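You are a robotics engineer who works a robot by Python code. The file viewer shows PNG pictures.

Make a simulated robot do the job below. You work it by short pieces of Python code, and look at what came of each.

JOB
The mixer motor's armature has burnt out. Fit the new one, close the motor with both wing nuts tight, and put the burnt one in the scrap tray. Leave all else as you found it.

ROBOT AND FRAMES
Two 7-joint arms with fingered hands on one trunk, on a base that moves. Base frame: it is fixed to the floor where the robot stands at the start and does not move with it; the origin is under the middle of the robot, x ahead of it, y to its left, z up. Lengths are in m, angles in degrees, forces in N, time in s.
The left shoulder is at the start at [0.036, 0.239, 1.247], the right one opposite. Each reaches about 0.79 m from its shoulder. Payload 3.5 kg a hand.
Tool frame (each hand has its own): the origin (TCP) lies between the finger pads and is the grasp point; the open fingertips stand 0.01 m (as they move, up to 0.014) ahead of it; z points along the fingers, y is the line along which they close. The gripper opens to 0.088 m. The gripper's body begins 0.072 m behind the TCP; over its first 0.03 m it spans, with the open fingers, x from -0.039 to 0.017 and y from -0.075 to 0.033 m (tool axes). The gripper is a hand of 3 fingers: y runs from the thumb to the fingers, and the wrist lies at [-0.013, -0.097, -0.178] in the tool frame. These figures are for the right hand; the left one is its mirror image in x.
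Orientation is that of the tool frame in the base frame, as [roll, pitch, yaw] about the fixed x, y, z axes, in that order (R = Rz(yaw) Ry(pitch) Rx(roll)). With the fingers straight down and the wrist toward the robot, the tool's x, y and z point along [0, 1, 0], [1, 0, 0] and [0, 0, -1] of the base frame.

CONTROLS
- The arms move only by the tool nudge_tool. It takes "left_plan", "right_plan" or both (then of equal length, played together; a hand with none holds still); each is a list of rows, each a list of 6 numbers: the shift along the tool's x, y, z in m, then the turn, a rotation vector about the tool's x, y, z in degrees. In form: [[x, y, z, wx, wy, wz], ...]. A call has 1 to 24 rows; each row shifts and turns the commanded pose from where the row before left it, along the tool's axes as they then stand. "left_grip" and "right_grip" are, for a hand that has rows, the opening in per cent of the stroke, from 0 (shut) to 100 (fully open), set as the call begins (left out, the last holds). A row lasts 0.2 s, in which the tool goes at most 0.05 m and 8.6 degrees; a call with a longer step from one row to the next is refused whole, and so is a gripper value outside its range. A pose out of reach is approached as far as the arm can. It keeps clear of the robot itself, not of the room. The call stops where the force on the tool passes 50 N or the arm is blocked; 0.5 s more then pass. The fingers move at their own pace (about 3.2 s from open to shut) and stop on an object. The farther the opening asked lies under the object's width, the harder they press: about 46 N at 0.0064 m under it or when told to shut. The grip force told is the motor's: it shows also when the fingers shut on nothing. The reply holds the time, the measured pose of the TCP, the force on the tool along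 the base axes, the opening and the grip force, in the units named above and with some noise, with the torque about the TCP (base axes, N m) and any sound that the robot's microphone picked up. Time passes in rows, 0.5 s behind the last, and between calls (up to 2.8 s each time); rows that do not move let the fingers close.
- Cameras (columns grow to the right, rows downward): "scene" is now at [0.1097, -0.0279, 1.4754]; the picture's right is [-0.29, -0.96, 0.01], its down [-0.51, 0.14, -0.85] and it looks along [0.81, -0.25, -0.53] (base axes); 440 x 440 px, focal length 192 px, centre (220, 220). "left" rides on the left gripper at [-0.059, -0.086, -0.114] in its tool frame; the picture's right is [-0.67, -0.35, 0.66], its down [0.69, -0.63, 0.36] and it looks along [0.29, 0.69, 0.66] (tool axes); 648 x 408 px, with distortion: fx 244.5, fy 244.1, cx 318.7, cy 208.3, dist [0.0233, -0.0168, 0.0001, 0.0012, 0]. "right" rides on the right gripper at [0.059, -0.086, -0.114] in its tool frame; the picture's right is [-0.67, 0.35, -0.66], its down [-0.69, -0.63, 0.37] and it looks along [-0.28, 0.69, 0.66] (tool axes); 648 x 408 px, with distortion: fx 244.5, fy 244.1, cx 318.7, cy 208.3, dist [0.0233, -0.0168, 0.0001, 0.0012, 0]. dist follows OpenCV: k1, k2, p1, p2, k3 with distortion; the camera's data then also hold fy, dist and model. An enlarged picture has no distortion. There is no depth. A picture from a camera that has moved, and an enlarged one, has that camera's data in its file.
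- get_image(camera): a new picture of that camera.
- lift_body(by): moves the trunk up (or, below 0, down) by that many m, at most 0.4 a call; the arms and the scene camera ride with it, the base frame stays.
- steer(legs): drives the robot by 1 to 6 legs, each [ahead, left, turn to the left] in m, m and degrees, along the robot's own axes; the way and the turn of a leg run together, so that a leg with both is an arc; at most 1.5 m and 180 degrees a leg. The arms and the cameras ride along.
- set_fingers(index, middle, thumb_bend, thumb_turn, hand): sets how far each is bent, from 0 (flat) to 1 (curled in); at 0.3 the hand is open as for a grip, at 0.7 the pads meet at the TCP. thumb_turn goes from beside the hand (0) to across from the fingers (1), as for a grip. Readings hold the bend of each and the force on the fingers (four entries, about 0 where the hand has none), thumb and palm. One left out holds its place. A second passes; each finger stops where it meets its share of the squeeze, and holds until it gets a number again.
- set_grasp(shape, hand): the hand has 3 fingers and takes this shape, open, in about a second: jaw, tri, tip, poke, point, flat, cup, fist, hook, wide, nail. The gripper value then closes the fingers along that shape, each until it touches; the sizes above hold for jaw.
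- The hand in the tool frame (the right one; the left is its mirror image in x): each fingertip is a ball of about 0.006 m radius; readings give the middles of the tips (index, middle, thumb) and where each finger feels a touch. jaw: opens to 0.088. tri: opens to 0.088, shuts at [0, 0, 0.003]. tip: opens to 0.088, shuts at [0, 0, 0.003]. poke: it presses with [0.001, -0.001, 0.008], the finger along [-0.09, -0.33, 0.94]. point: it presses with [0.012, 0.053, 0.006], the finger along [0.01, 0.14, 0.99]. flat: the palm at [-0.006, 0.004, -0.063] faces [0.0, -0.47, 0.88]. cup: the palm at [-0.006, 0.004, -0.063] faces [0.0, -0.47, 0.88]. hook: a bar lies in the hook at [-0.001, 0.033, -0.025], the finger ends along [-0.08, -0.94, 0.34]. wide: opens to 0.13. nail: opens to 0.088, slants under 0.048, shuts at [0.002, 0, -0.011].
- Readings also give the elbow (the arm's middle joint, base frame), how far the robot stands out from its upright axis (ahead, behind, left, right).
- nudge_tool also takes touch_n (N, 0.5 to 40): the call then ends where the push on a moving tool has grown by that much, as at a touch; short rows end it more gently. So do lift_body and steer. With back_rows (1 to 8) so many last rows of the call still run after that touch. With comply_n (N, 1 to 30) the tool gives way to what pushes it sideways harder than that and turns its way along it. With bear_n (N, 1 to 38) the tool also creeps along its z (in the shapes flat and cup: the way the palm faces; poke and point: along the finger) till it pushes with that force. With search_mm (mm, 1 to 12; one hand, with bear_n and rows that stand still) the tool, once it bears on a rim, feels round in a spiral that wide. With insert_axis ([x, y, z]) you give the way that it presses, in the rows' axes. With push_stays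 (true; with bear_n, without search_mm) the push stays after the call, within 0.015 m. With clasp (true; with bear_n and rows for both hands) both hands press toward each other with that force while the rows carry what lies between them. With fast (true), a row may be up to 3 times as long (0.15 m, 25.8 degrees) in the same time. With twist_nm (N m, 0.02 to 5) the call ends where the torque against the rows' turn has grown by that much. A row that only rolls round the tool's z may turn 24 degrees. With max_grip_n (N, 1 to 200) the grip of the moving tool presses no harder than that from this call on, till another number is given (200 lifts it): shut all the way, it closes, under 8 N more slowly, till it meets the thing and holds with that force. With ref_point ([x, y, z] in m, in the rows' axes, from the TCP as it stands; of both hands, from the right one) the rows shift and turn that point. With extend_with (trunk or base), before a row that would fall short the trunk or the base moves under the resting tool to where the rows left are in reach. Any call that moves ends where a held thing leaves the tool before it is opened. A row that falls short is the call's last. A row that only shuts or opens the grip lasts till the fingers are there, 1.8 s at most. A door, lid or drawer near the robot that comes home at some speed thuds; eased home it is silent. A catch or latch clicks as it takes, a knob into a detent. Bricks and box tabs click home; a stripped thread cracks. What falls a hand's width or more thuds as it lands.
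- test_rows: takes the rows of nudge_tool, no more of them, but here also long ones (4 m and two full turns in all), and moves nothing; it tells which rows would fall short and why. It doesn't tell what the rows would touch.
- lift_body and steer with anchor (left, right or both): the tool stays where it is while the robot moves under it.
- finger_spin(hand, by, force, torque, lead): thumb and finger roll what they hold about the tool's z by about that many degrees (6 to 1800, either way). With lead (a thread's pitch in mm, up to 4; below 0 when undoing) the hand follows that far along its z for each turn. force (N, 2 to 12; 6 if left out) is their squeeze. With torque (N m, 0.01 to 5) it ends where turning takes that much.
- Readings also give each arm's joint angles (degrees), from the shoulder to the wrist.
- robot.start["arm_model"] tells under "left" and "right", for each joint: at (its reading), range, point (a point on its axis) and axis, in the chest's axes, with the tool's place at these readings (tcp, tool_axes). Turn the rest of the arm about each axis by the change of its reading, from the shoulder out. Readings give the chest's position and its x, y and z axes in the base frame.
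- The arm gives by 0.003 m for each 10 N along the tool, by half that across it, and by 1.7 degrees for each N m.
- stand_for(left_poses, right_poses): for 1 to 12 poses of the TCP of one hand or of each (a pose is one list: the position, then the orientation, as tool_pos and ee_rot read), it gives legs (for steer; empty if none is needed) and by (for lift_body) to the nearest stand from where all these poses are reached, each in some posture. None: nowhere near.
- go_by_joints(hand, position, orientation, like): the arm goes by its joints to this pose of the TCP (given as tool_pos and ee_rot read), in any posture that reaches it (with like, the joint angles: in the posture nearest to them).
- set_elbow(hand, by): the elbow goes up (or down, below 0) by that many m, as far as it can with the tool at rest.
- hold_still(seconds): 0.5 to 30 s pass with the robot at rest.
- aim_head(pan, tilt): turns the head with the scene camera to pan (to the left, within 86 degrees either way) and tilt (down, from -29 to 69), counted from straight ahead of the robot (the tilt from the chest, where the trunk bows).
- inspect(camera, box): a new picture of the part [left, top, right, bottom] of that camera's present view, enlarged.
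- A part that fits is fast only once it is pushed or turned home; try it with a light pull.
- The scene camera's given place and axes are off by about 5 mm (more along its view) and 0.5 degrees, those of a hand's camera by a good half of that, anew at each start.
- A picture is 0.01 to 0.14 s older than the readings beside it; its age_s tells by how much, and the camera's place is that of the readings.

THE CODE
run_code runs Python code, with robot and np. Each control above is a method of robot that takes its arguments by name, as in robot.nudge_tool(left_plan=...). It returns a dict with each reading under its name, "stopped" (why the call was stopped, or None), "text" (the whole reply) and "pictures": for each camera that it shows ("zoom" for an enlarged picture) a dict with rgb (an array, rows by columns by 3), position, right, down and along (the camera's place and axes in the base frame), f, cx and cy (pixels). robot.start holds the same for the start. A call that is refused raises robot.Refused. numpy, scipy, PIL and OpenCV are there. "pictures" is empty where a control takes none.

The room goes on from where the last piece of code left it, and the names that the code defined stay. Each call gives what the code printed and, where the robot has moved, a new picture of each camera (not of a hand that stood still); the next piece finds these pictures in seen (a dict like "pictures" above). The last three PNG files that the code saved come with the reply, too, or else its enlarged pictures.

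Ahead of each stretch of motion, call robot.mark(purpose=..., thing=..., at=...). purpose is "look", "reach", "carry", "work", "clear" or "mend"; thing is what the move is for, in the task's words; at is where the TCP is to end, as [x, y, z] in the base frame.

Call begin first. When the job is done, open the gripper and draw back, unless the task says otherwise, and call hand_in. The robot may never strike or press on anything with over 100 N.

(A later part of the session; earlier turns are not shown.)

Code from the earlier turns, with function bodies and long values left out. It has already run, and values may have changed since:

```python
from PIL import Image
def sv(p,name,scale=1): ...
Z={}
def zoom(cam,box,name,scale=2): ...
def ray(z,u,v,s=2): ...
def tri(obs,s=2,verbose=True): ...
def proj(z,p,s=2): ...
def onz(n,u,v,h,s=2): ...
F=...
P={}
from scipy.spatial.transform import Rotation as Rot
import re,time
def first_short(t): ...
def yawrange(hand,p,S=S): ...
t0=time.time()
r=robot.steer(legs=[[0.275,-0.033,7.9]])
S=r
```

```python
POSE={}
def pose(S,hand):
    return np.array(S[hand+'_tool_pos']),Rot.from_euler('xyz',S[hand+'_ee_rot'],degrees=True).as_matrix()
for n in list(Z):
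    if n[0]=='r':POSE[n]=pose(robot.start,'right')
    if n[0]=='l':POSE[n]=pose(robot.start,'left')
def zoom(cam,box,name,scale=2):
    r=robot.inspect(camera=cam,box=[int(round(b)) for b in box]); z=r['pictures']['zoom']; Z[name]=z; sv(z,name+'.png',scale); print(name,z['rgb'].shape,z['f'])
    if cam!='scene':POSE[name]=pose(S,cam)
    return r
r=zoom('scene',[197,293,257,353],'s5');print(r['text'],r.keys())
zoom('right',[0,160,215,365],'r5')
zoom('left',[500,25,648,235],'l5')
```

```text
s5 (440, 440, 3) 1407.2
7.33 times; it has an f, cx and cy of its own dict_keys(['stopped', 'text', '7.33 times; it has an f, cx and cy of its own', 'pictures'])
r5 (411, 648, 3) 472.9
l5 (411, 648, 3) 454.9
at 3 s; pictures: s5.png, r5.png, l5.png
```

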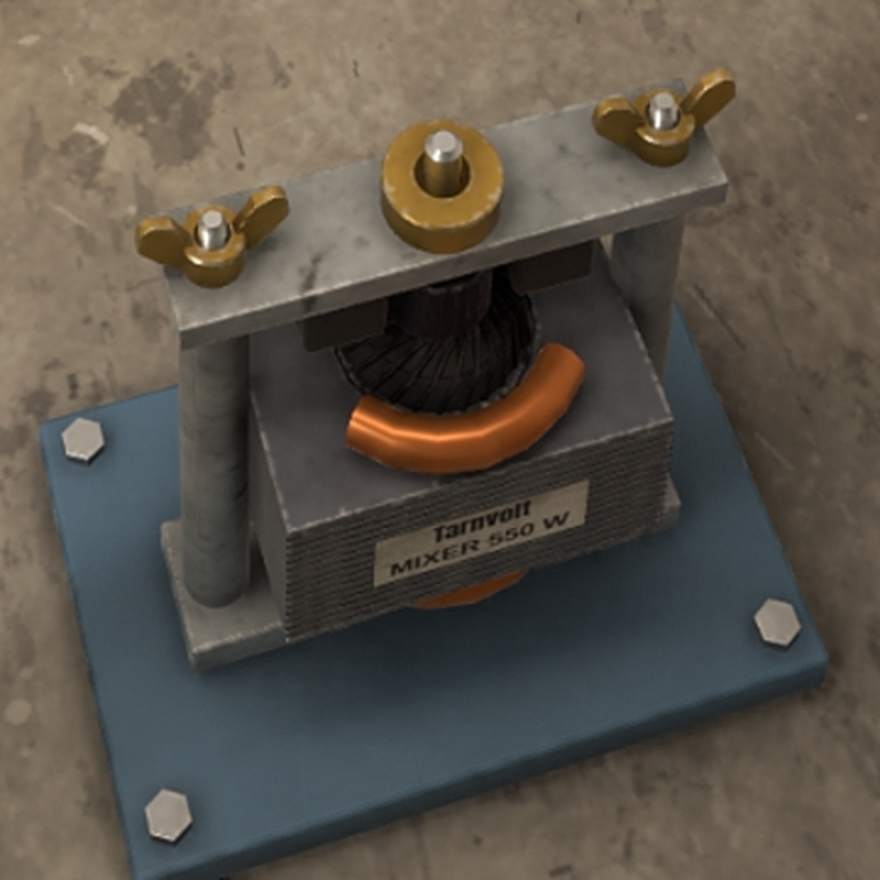

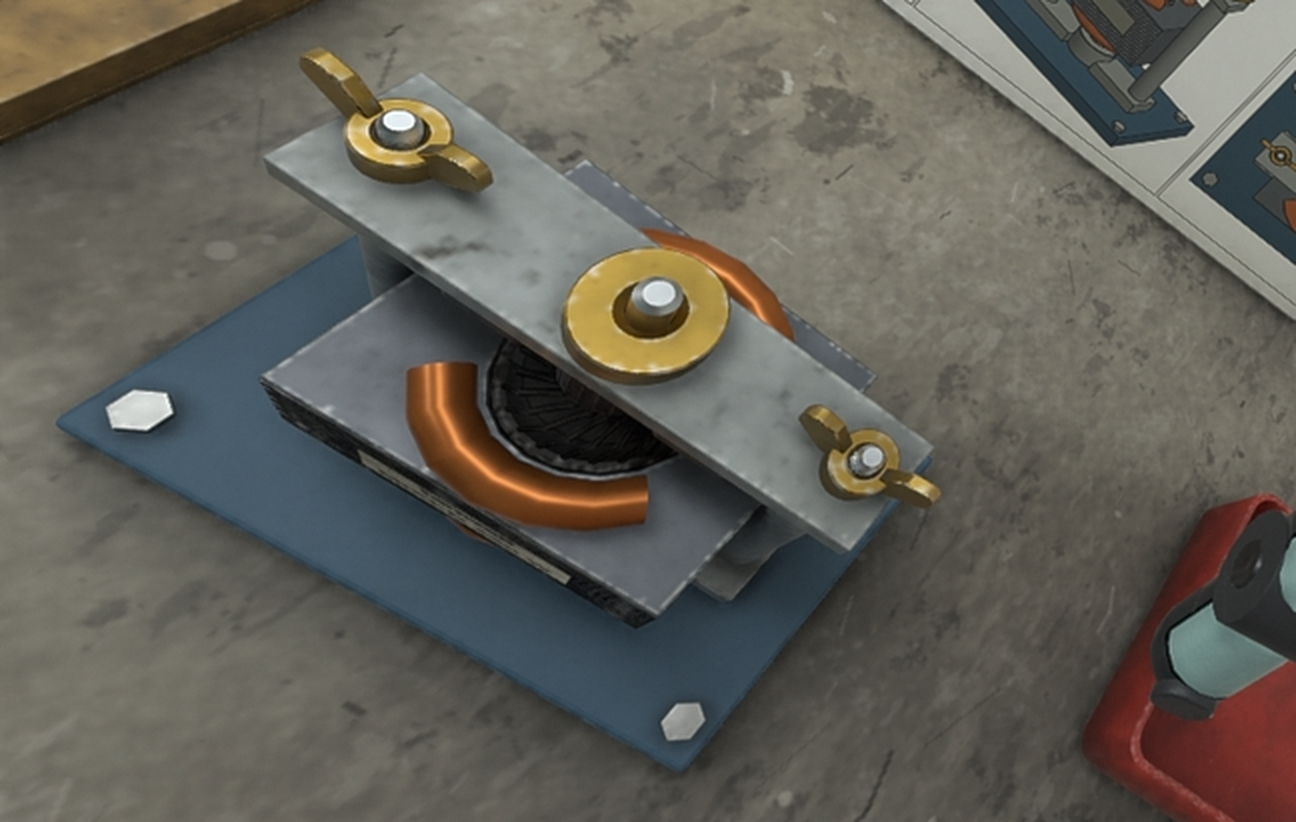

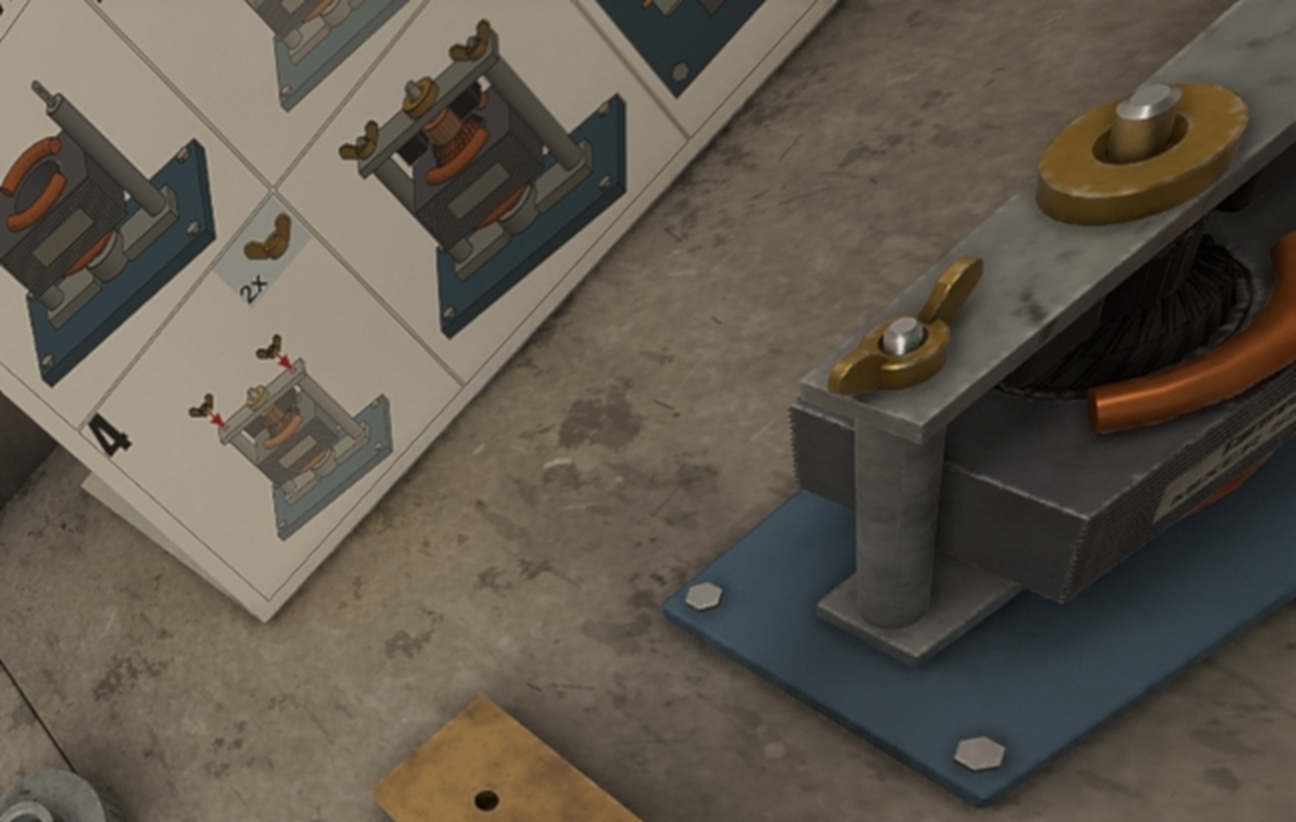

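```python
from scipy.optimize import least_squares
OBS=[]
for k,v in F.items():
    if k.startswith('base'):continue
    for n,uv in zip(['s1','r1','l1'],v):OBS.append((k,n)+uv)
def add(n,d):
    for k,uv in d.items():OBS.append((k,n)+tuple(uv))
add('s5',dict(studL=(211,219),shaft=(443,142),studR=(663,101),boltFL=(168,814),boltFR=(777,621),boltBL=(83,438),brFLtop=(180,332),brFRtop=(727,182),statFL=(288,531),statFR=(672,419)))
add('r5',dict(studL=(399,121),shaft=(658,293),studR=(871,457),boltFL=(139,410),boltFR=(684,721),brFLtop=(264,158),brFRtop=(848,549),brBLtop=(418,73),brBRtop=(935,447),statFL=(260,378),statFR=(656,616)))
add('l5',dict(studL=(904,327),shaft=(1153,95),boltFL=(980,751),boltBL=(703,594),brFLtop=(921,428),brBLtop=(802,380),statFL=(1089,518),blkBR=(483,697),blkHole=(486,800)))
add('r1',dict(blkBR=(279,138),blkHole=(133,97)))
add('r2',dict(blkBR=(1050,442),blkHole=(849,388),blkFR=(574,696),blkFRb=(568,756),blkFL=(252,461),collar=(609,38)))
add('s2',dict(blkBR=(476,200),blkFR=(601,668),blkFRb=(611,716),newtop=(352,187),collar=(374,279)))
add('l2',dict(blkBR=(518,147),blkFR=(982,444),blkFRb=(1027,487),blkFL=(776,695),newtop=(333,115),collar=(438,204)))
r=zoom('left',[420,190,590,335],'l6')
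r=zoom('scene',[147,320,207,380],'s6')
r=zoom('right',[152,248,216,308],'r6')
```

```text
l6 (411, 648, 3) 691.8
s6 (440, 440, 3) 1407.2
r6 (411, 648, 3) 1679.2
at 3 s; pictures: l6.png, s6.png, r6.png
```

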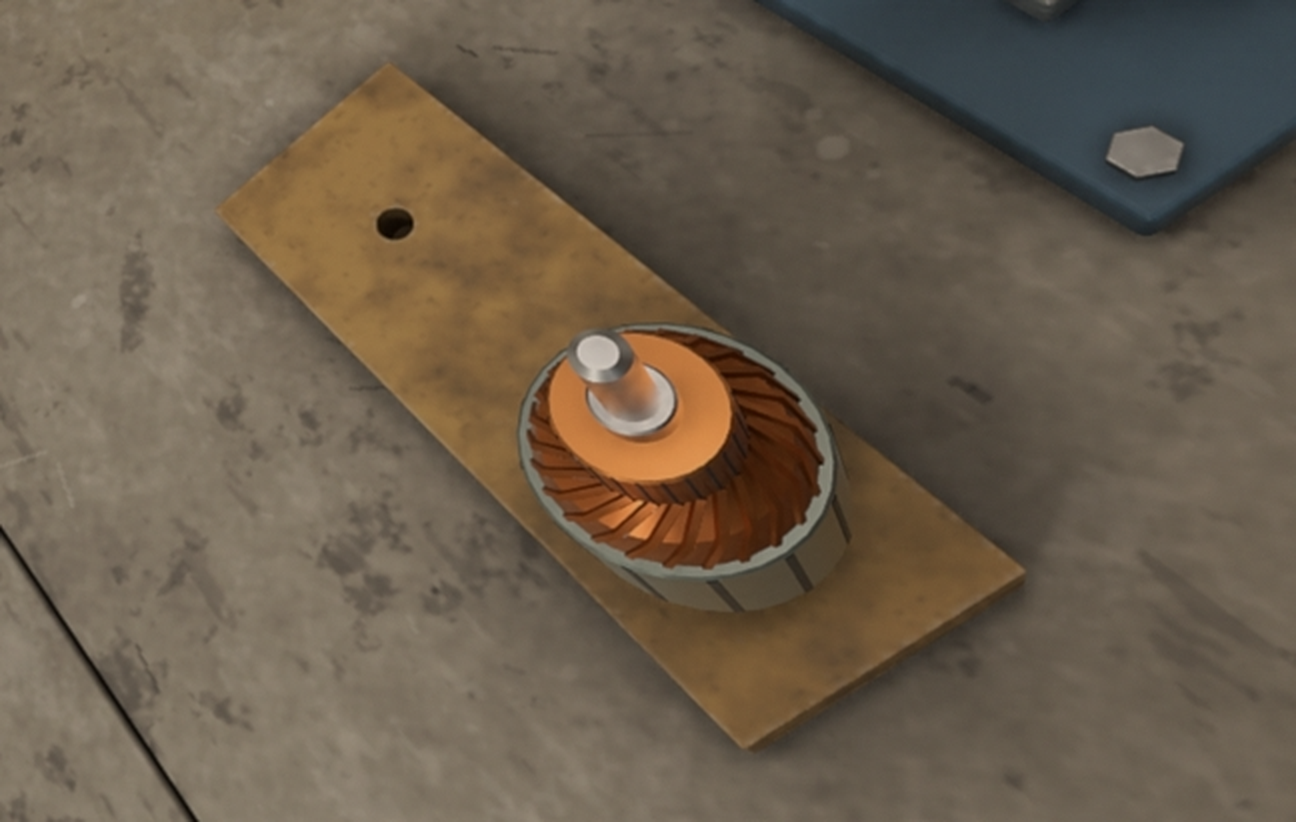

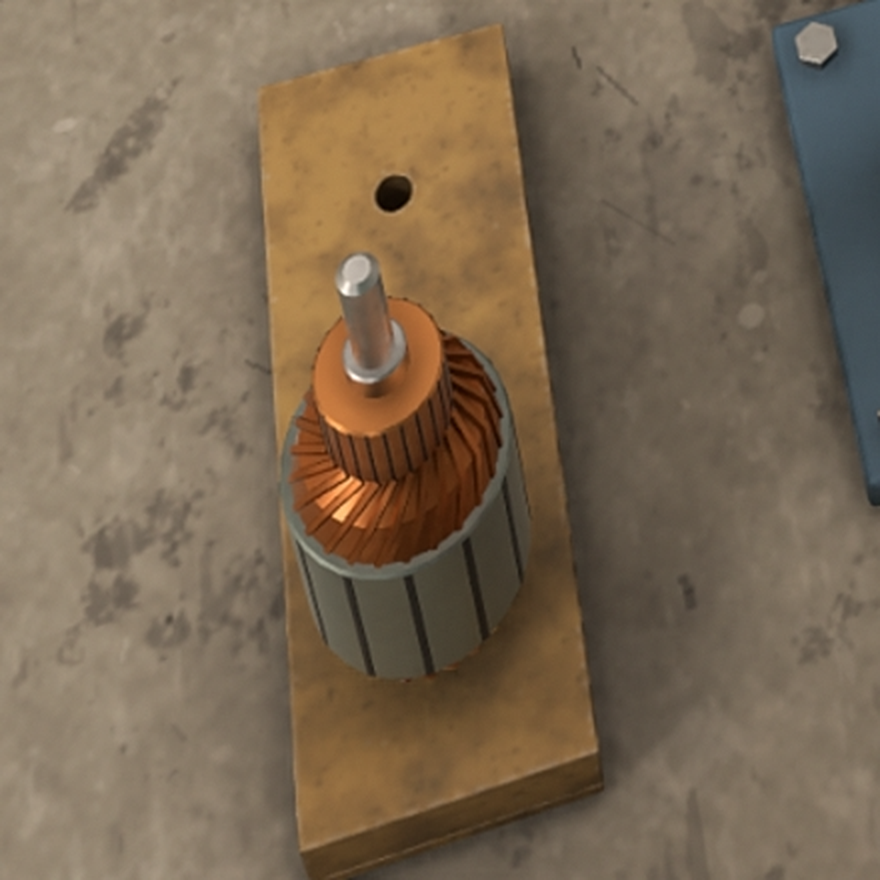

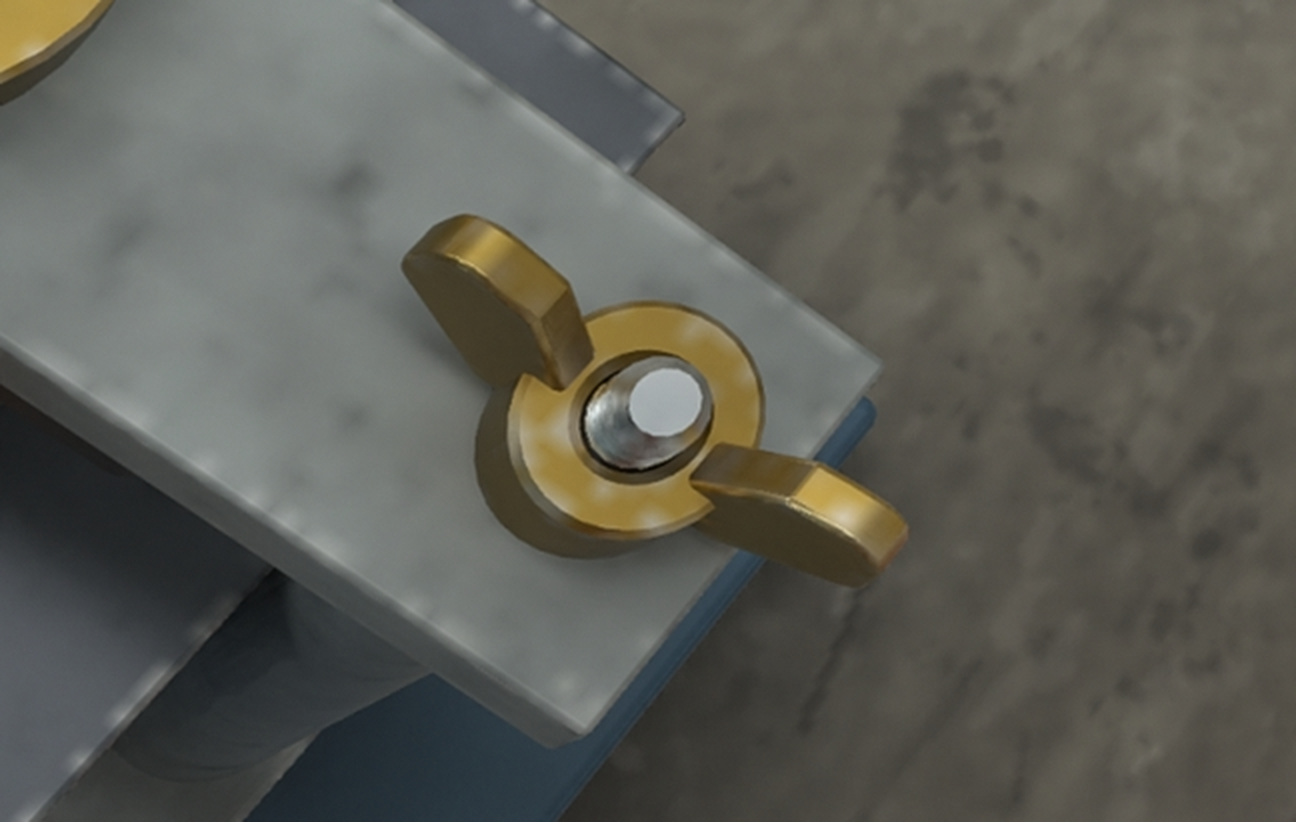

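```python
add('l6',dict(newtop=(598,352),collar=(631,399),blkHole=(395,224),blkBR=(391,64),blkBL=(218,210),blkFR=(1024,570),blkFL=(746,747),boltFL=(1144,151)))
add('s6',dict(newtop=(357,269),collar=(374,349),blkHole=(393,193),blkBR=(500,25),blkBL=(261,87),blkFR=(598,749),blkFL=(302,852),blkFRb=(602,790),boltBL=(816,42)))
add('r6',dict(studR=(665,402),brFRtop=(585,731),brBRtop=(882,363)))
CAMS={'s':0,'r':1,'l':2}
CAL=np.zeros((3,6))
def corr(z,c,e=np.zeros(6)):
    Rm=np.column_stack([z['right'],z['down'],z['along']])
    U,_,Vt=np.linalg.svd(Rm);Rm=U@Vt
    t=c+e
    R2=Rm@Rot.from_rotvec(t[3:]).as_matrix()
    o=dict(z);o['position']=np.array(z['position'])+Rm@t[:3];o['right'],o['down'],o['along']=R2.T
    return o
def grp(n):
    return (n[0],)+tuple(np.round(Z[n]['position']/0.002).astype(int))
def bundle(extra=None):
    global CAL,P,VE
    keys=sorted({o[0] for o in OBS});views=sorted({o[1] for o in OBS})
    groups=[];gi={}
    for n in views:
        for i,m in enumerate(groups):
            if m[0]==n[0] and np.linalg.norm(Z[m]['position']-Z[n]['position'])<0.001 and np.linalg.norm(Z[m]['along']-Z[n]['along'])<0.003:gi[n]=i;break
        else:gi[n]=len(groups);groups.append(n)
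    x0=np.concatenate([CAL.ravel(),np.zeros(6*len(groups))]+[tri([o[1:] for o in OBS if o[0]==k])[0] for k in keys])
    ng=len(groups)
    def f(x):
        C=x[:18].reshape(3,6);E=x[18:18+6*ng].reshape(-1,6);Q=dict(zip(keys,x[18+6*ng:].reshape(-1,3)))
        zc={n:corr(Z[n],C[CAMS[n[0]]],E[gi[n]]) for n in views}
        out=[(proj(zc[n],Q[k])-[u,v])/1.5 for k,n,u,v in OBS]
        out.append((C/np.array([[.005,.005,.008,.009,.009,.009],[.003,.003,.004,.005,.005,.005],[.003,.003,.004,.005,.005,.005]])).ravel())
        out.append((E/np.array([.0004]*3+[.0015]*3)).ravel())
        if extra:out.append(extra(C,Q))
        return np.concatenate(out)
    s=least_squares(f,x0,x_scale=0.001,loss='soft_l1')
    CAL=s.x[:18].reshape(3,6);P.update(dict(zip(keys,s.x[18+6*ng:].reshape(-1,3))))
    VE={n:s.x[18:18+6*ng].reshape(-1,6)[gi[n]] for n in views}
    cov=np.linalg.inv(s.jac.T@s.jac);sd=np.sqrt(np.diag(cov))
    res=s.fun[:2*len(OBS)].reshape(-1,2)*1.5
    print('rms px',np.sqrt((res**2).mean()),[(OBS[i][:2],res[i].round(1)) for i in np.argsort(-np.abs(res).max(1))[:3]])
    print('CAL',CAL,'\nsd',sd[:18].reshape(3,6))
    for k,d in zip(keys,sd[18+6*ng:].reshape(-1,3)):print(k,P[k],d)
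def level(C,Q):
    return np.array([Q['studL'][2]-Q['studR'][2],Q['boltFL'][2]-Q['boltFR'][2],Q['boltFL'][2]-Q['boltBL'][2],Q['blkFR'][2]-Q['blkBR'][2]])/0.0002
bundle(level)
def ZC(n):return corr(Z[n],CAL[CAMS[n[0]]],VE.get(n,np.zeros(6)))
def onzc(n,u,v,h,s=2):
    o,d=ray(ZC(n),u,v,s);return o+d*(h-o[2])/d[2]
def tric(obs,s=2):
    A=np.zeros((3,3));b=np.zeros(3);R=[]
    for n,u,v in obs:
        o,d=ray(ZC(n),u,v,s);M=np.eye(3)-np.outer(d,d);A+=M;b+=M@o;R.append((o,M))
    p=np.linalg.solve(A,b)
    return p,[round(1000*np.linalg.norm(M@(p-o)),1) for o,M in R]
```

```text
code11:36: RuntimeWarning: invalid value encountered in sqrt
  cov=np.linalg.inv(s.jac.T@s.jac);sd=np.sqrt(np.diag(cov))
rms px 9.971240643628585 [(('brFRtop', 'r6'), array([-14.7,  42.1])), (('studR', 'r6'), array([-10.7,  39.1])), (('boltFR', 's5'), array([ -7.2, -22.5]))]
CAL [[0. 0. 0. 0. 0. 0.]
 [0. 0. 0. 0. 0. 0.]
 [0. 0. 0. 0. 0. 0.]] 
sd [[0.0034 0.0034 0.003  0.0045 0.0049 0.0047]
 [0.        nan    nan 0.0036 0.0037 0.0036]
 [0.002  0.0017    nan 0.003  0.0042 0.0035]]
blkBL [0.8232 0.1104 0.7338] [0.0099 0.0033 0.0197]
blkBR [0.8107 0.0454 0.7744] [0.0022 0.0023 0.0024]
blkFL [0.6423 0.0814 0.7759] [0.0013 0.0019 0.004 ]
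blkFR [0.651  0.0216 0.7763] [0.0013 0.0018 0.0018]
blkFRb [0.6501 0.0209 0.7591] [0.0039 0.002  0.0042]
blkHole [0.7732 0.0712 0.7721] [0.0007 0.0022 0.0024]
boltBL [ 0.7941 -0.034   0.7741] [0.0022 0.0019 0.0023]
boltFL [ 0.7075 -0.0469  0.7711] [   nan 0.0017 0.0013]
boltFR [ 0.7286 -0.1962  0.7722] [0.0023 0.0026 0.0025]
brBLtop [ 0.768  -0.0501  0.9061] [   nan 0.0014    nan]
brBRtop [ 0.703  -0.1515  1.1468] [nan nan nan]
brFLtop [ 0.74   -0.0551  0.9037] [   nan 0.0017    nan]
brFRtop [ 0.7578 -0.1789  0.9051] [   nan 0.002  0.0025]
collar [0.6812 0.0562 0.8861] [   nan 0.0018    nan]
newtop [0.6808 0.0563 0.9163] [   nan 0.0018 0.0011]
shaft [ 0.7621 -0.1151  0.9253] [   nan 0.0014    nan]
statFL [ 0.7207 -0.0762  0.8572] [   nan 0.0015    nan]
statFR [ 0.7326 -0.1646  0.8579] [0.0017 0.002  0.0024]
studL [ 0.7554 -0.0635  0.918 ] [   nan 0.0015    nan]
studR [ 0.7701 -0.1665  0.9181] [   nan 0.0015    nan]
at 3 s; pictures: none, as the robot has not moved
```

```python
OBS=[o for o in OBS if o[0]!='brBRtop']
bundle(level)
print(np.linalg.norm(P['studL']-P['studR']),np.linalg.norm(P['boltFL']-P['boltFR']),np.linalg.norm(P['boltFL']-P['boltBL']))
r=zoom('right',[300,165,380,235],'r7')
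r=zoom('right',[240,295,310,360],'r8')
r=zoom('scene',[238,240,288,290],'s7')
```

```text
rms px 1.2275142304687536 [(('brFLtop', 'r1'), array([ 5.7, -6.5])), (('brFLtop', 'l1'), array([0.7, 5.6])), (('blkBR', 'l5'), array([ 0.1, -3.1]))]
CAL [[-0.0004  0.0022  0.0008  0.0094 -0.0098 -0.0075]
 [ 0.0022 -0.0014 -0.0048  0.0016 -0.0007  0.0038]
 [ 0.0026  0.0007  0.0017  0.0033 -0.004  -0.0024]] 
sd [[0.0027 0.0027 0.0033 0.0025 0.0029 0.003 ]
 [0.0025 0.0026 0.0035 0.0024 0.0029 0.0029]
 [0.0027 0.0023 0.0032 0.0024 0.0031 0.0028]]
blkBL [0.7981 0.1041 0.7867] [0.0043 0.0028 0.0066]
blkBR [0.8097 0.047  0.781 ] [0.0031 0.0028 0.0034]
blkFL [0.643  0.0817 0.781 ] [0.0028 0.0026 0.0034]
blkFR [0.6523 0.0234 0.781 ] [0.0029 0.0027 0.0034]
blkFRb [0.6524 0.0233 0.7623] [0.003  0.0027 0.0034]
blkHole [0.7711 0.0713 0.7815] [0.003  0.0027 0.0035]
boltBL [ 0.7968 -0.0311  0.7776] [0.0031 0.0028 0.0034]
boltFL [ 0.7076 -0.0444  0.7776] [0.003  0.0028 0.0034]
boltFR [ 0.73   -0.1928  0.7776] [0.0032 0.003  0.0034]
brBLtop [ 0.7665 -0.0479  0.9099] [0.003  0.0027 0.0033]
brFLtop [ 0.74   -0.052   0.9083] [0.003  0.0027 0.0032]
brFRtop [ 0.7585 -0.176   0.9096] [0.0031 0.0028 0.0033]
collar [0.6812 0.0579 0.8906] [0.0028 0.0025 0.0033]
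newtop [0.6818 0.0579 0.9184] [0.0028 0.0025 0.0032]
shaft [ 0.7625 -0.1121  0.9294] [0.0031 0.0027 0.0032]
statFL [ 0.7209 -0.0732  0.8619] [0.003  0.0027 0.0033]
statFR [ 0.7339 -0.1614  0.8623] [0.0031 0.0029 0.0033]
studL [ 0.7552 -0.0606  0.9226] [0.003  0.0027 0.0032]
studR [ 0.7707 -0.1635  0.9225] [0.0031 0.0028 0.0032]
0.10410224293797905 0.15003635195493825 0.09018320558801693
r7 (411, 648, 3) 1432.7
r8 (411, 648, 3) 1556.8
s7 (440, 440, 3) 1688.6
at 3 s; pictures: r7.png, r8.png, s7.png
```

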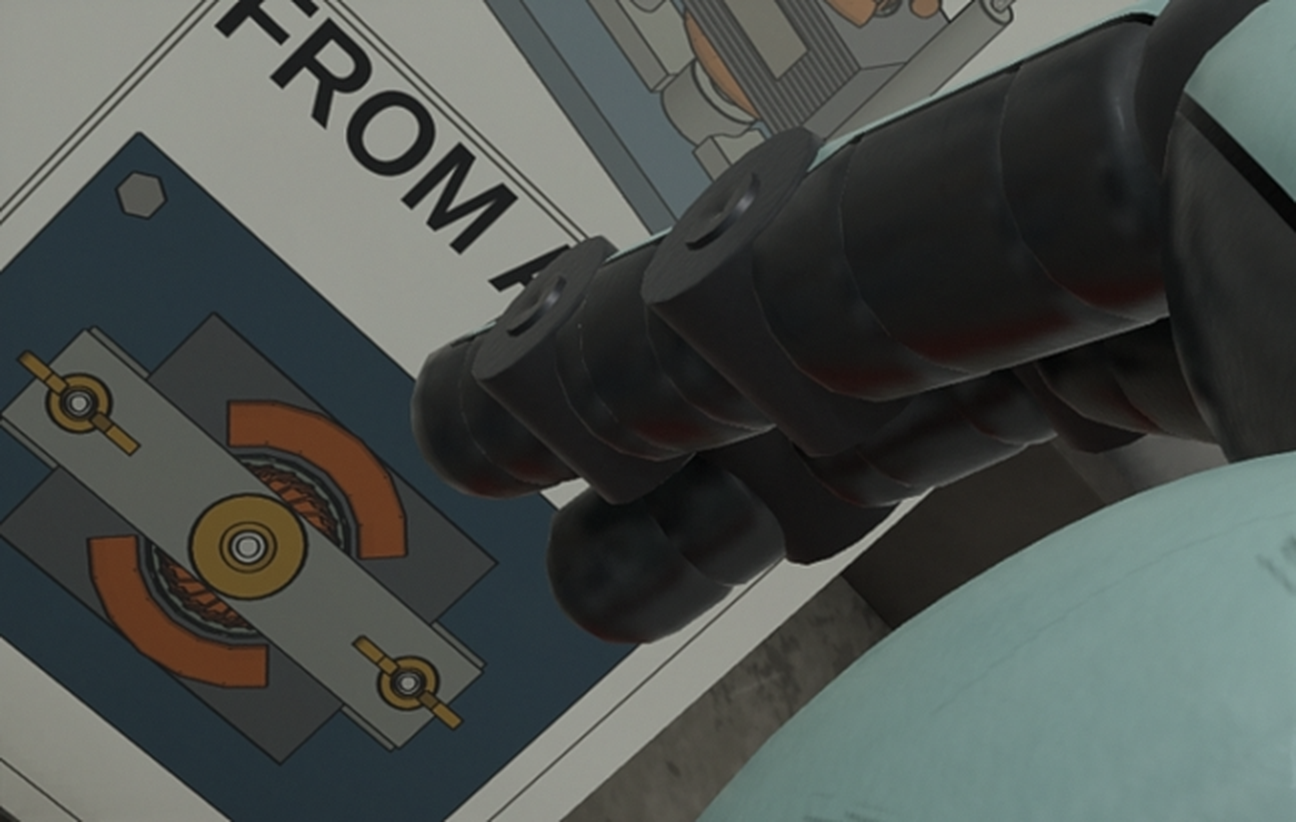

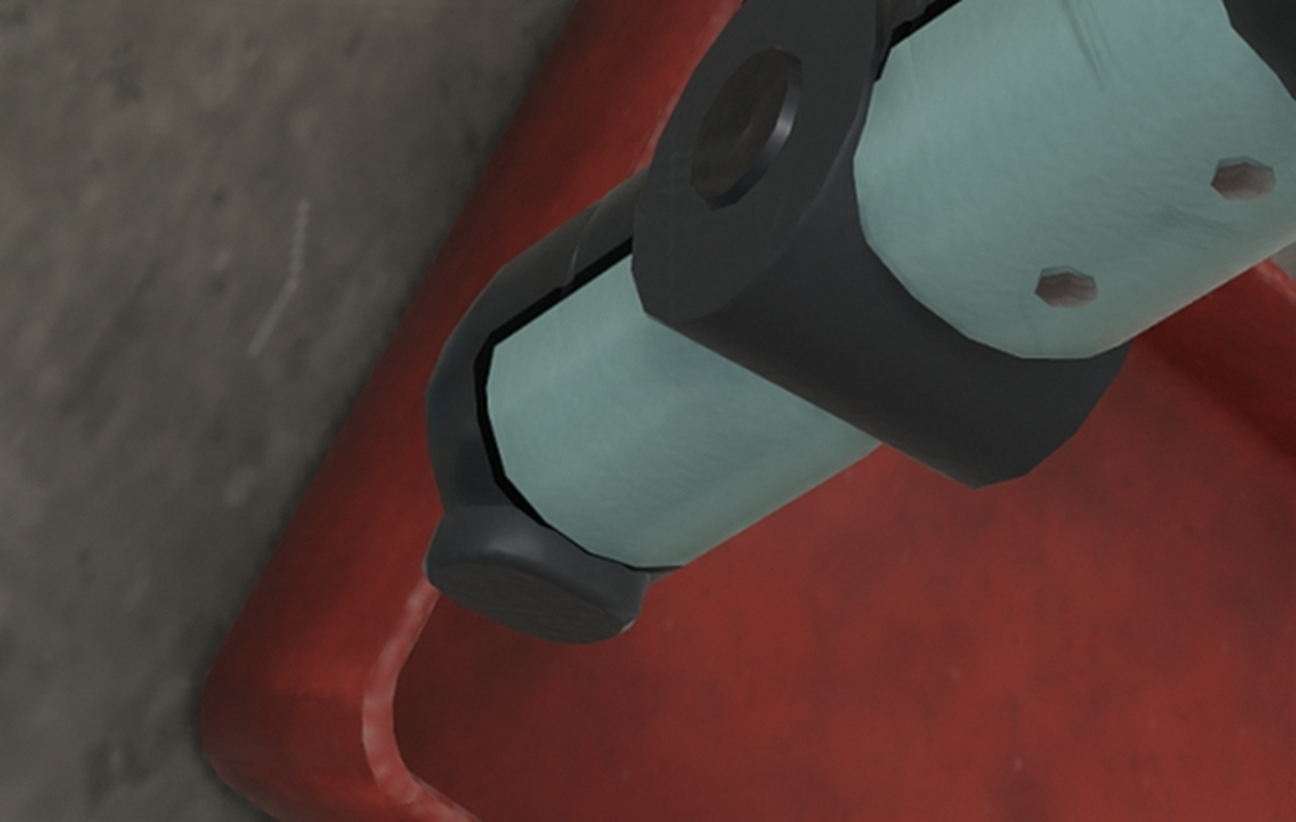

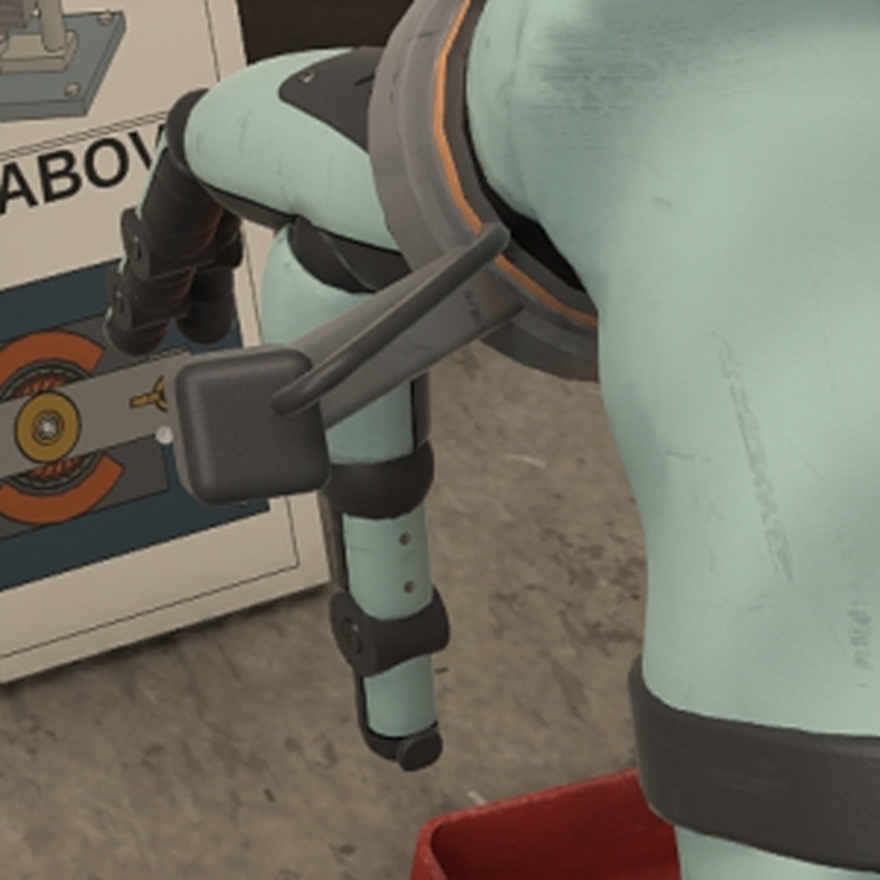

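```python
from PIL import ImageDraw
def overlay(n,pts,rad=None,name=None,raw=True,crop=None):
    im=Image.fromarray(Z[n]['rgb'].astype(np.uint8));im=im.resize((im.width*2,im.height*2),Image.LANCZOS)
    im=im.point(lambda v:int(255*(v/255)**0.65));d=ImageDraw.Draw(im)
    for z,col in ([(Z[n],'red')] if raw else [])+[(ZC(n),'lime')]:
        for i,p in enumerate(pts):
            u,v=proj(z,p);d.line([u-4,v,u+4,v],fill=col);d.line([u,v-4,u,v+4],fill=col)
            if rad:
                a=p-z['position'];a/=np.linalg.norm(a);e1=np.cross(a,[0.3,0.5,0.1]);e1/=np.linalg.norm(e1);e2=np.cross(a,e1)
                d.line([tuple(proj(z,p+rad[i]*(e1*np.cos(t)+e2*np.sin(t)))) for t in np.linspace(0,2*np.pi,40)],fill=col)
    if crop:im=im.crop(crop)
    im.save(name or 'o_'+n+'.png')
def tips(S,hand):
    p,R=pose(S,hand);return [p+R@np.array(t) for t in S[hand+'_fingertips']]
for n in ('r7','r8','s7'):overlay(n,tips(S,'right'),[.006,.006,.0068])
```

```text
at 3 s; pictures: o_r7.png, o_r8.png, o_s7.png
```

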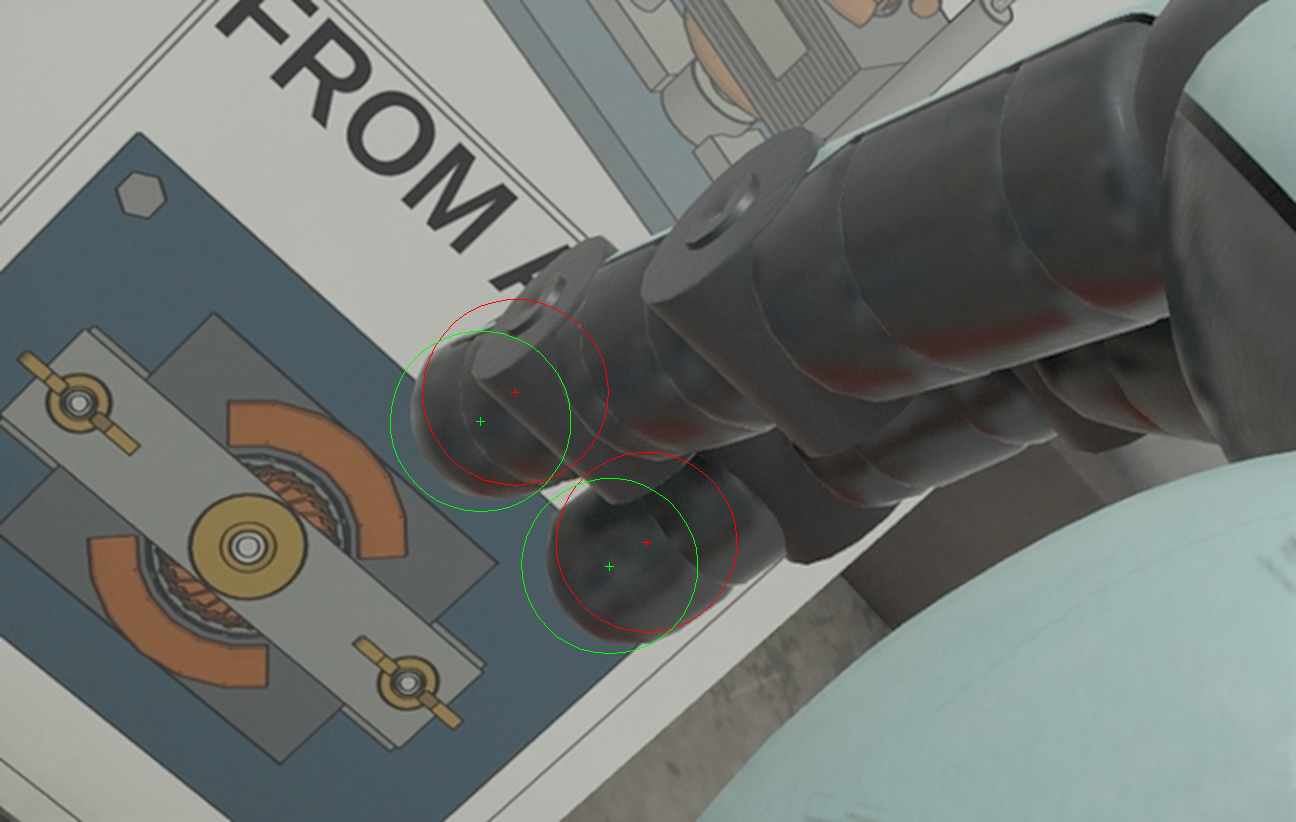

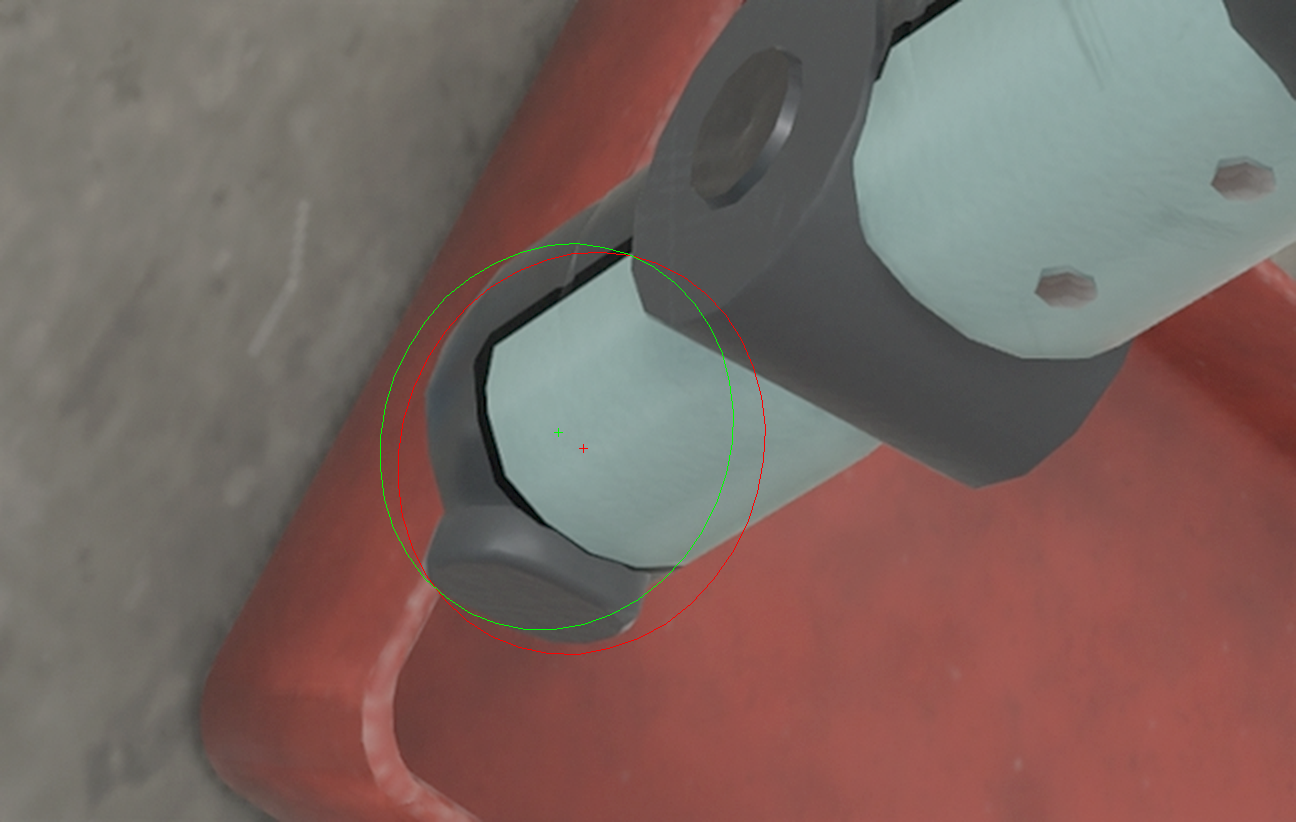

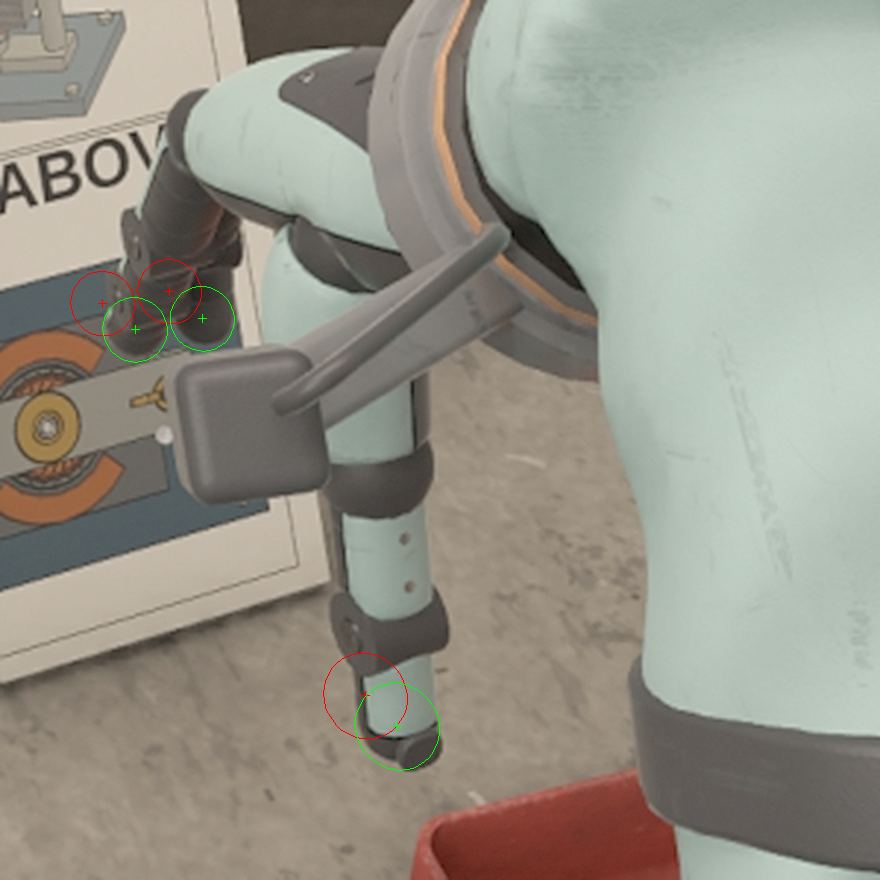

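```python
T=tips(S,'right')
FIX=[('r7',T[0],(491,417),8),('r7',T[1],(628,563),8),('r8',T[2],(582,415),15),('s7',T[0],(134,326),3),('s7',T[1],(205,315),3),('s7',T[2],(396,722),4)]
def extra(C,Q):
    return np.concatenate([level(C,Q)]+[(proj(corr(Z[n],C[CAMS[n[0]]]),p)-uv)/s for n,p,uv,s in FIX])
OBS=[o for o in OBS if not(o[0]=='brFLtop' and o[1] in('r1','l1'))]
bundle(extra)
def circ(n,specs,name=None,gam=0.8):
    im=Image.fromarray(Z[n]['rgb'].astype(np.uint8));im=im.resize((im.width*2,im.height*2),Image.LANCZOS)
    im=im.point(lambda v:int(255*(v/255)**gam));d=ImageDraw.Draw(im);z=ZC(n)
    for i,(c,h,rr) in enumerate(specs):
        d.line([tuple(proj(z,[c[0]+rr*np.cos(t),c[1]+rr*np.sin(t),h])) for t in np.linspace(0,2*np.pi,50)],fill=['lime','red','cyan','yellow','magenta','white'][i%6])
    im.save(name or 'c_'+n+'.png')
def hax(n,u,v,c):
    o,d=ray(ZC(n),u,v);t=(np.array(c[:2])-o[:2])@d[:2]/(d[:2]@d[:2]);p=o+t*d;return round(p[2],4),np.round(p[:2]-c[:2],4)
print('hubtop',hax('r6',636,418,P['studR']),'hubbase',hax('r6',600,442,P['studR']))
print('wings',tric([('r6',440,240),('s5',605,108),('s1',527,172)]),tric([('r6',880,520),('s5',723,78),('s1',618,149)]))
zb=P['brFRtop'][2]
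zoom('scene',[228,290,256,318],'s8')
for n in('r6','s8','r1'):circ(n,[(P['studR'],zb,.007),(P['studR'],zb+.008,.007),(P['shaft'],zb+.008,.014),(P['shaft'],zb,.014)])
```

```text
rms px 0.9884149120516385 [(('studL', 'r1'), array([ 3.3, -2.6])), (('shaft', 'l5'), array([-1.1,  3.1])), (('blkBR', 'l5'), array([ 0.1, -3.1]))]
CAL [[-0.0004  0.0025  0.0004  0.009  -0.01   -0.0074]
 [ 0.0014 -0.0012 -0.0053  0.0014 -0.001   0.004 ]
 [ 0.0026  0.0014  0.0012  0.0029 -0.0041 -0.0021]] 
sd [[0.0018 0.0015 0.0016 0.0023 0.0025 0.0028]
 [0.0006 0.0005 0.0012 0.0022 0.0027 0.0027]
 [0.0012 0.0011 0.0014 0.0022 0.0029 0.0026]]
blkBL [0.7972 0.1045 0.7865] [0.0034 0.0013 0.0058]
blkBR [0.8086 0.0474 0.781 ] [0.0014 0.001  0.0017]
blkFL [0.642  0.0821 0.7809] [0.0011 0.001  0.0018]
blkFR [0.6513 0.0238 0.781 ] [0.0011 0.001  0.0017]
blkFRb [0.6514 0.0237 0.7623] [0.0012 0.001  0.0018]
blkHole [0.7701 0.0717 0.7813] [0.0014 0.0011 0.0019]
boltBL [ 0.7957 -0.0306  0.7776] [0.0014 0.001  0.0016]
boltFL [ 0.7066 -0.044   0.7775] [0.0012 0.001  0.0016]
boltFR [ 0.729  -0.1923  0.7775] [0.0013 0.001  0.0016]
brBLtop [ 0.7655 -0.0475  0.9098] [0.0011 0.0007 0.0014]
brFLtop [ 0.7391 -0.0516  0.9083] [0.001  0.0007 0.0013]
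brFRtop [ 0.7575 -0.1755  0.9095] [0.0011 0.0007 0.0013]
collar [0.6803 0.0583 0.8905] [0.001  0.0008 0.0015]
newtop [0.6809 0.0583 0.9184] [0.001  0.0008 0.0015]
shaft [ 0.7615 -0.1117  0.9293] [0.0011 0.0007 0.0013]
statFL [ 0.7199 -0.0728  0.8618] [0.0011 0.0008 0.0014]
statFR [ 0.7329 -0.1609  0.8622] [0.0011 0.0008 0.0014]
studL [ 0.7542 -0.0602  0.9224] [0.001  0.0007 0.0013]
studR [ 0.7697 -0.1631  0.9224] [0.0011 0.0007 0.0013]
hubtop (np.float64(0.9165), array([0.    , 0.0001])) hubbase (np.float64(0.9083), array([0., 0.]))
wings (array([ 0.7652, -0.1482,  0.9293]), [np.float64(1.1), np.float64(0.1), np.float64(1.1)]) (array([ 0.7723, -0.1771,  0.9256]), [np.float64(0.2), np.float64(0.4), np.float64(0.3)])
s8 (440, 440, 3) 3015.4
at 3 s; pictures: c_r6.png, c_s8.png, c_r1.png
```

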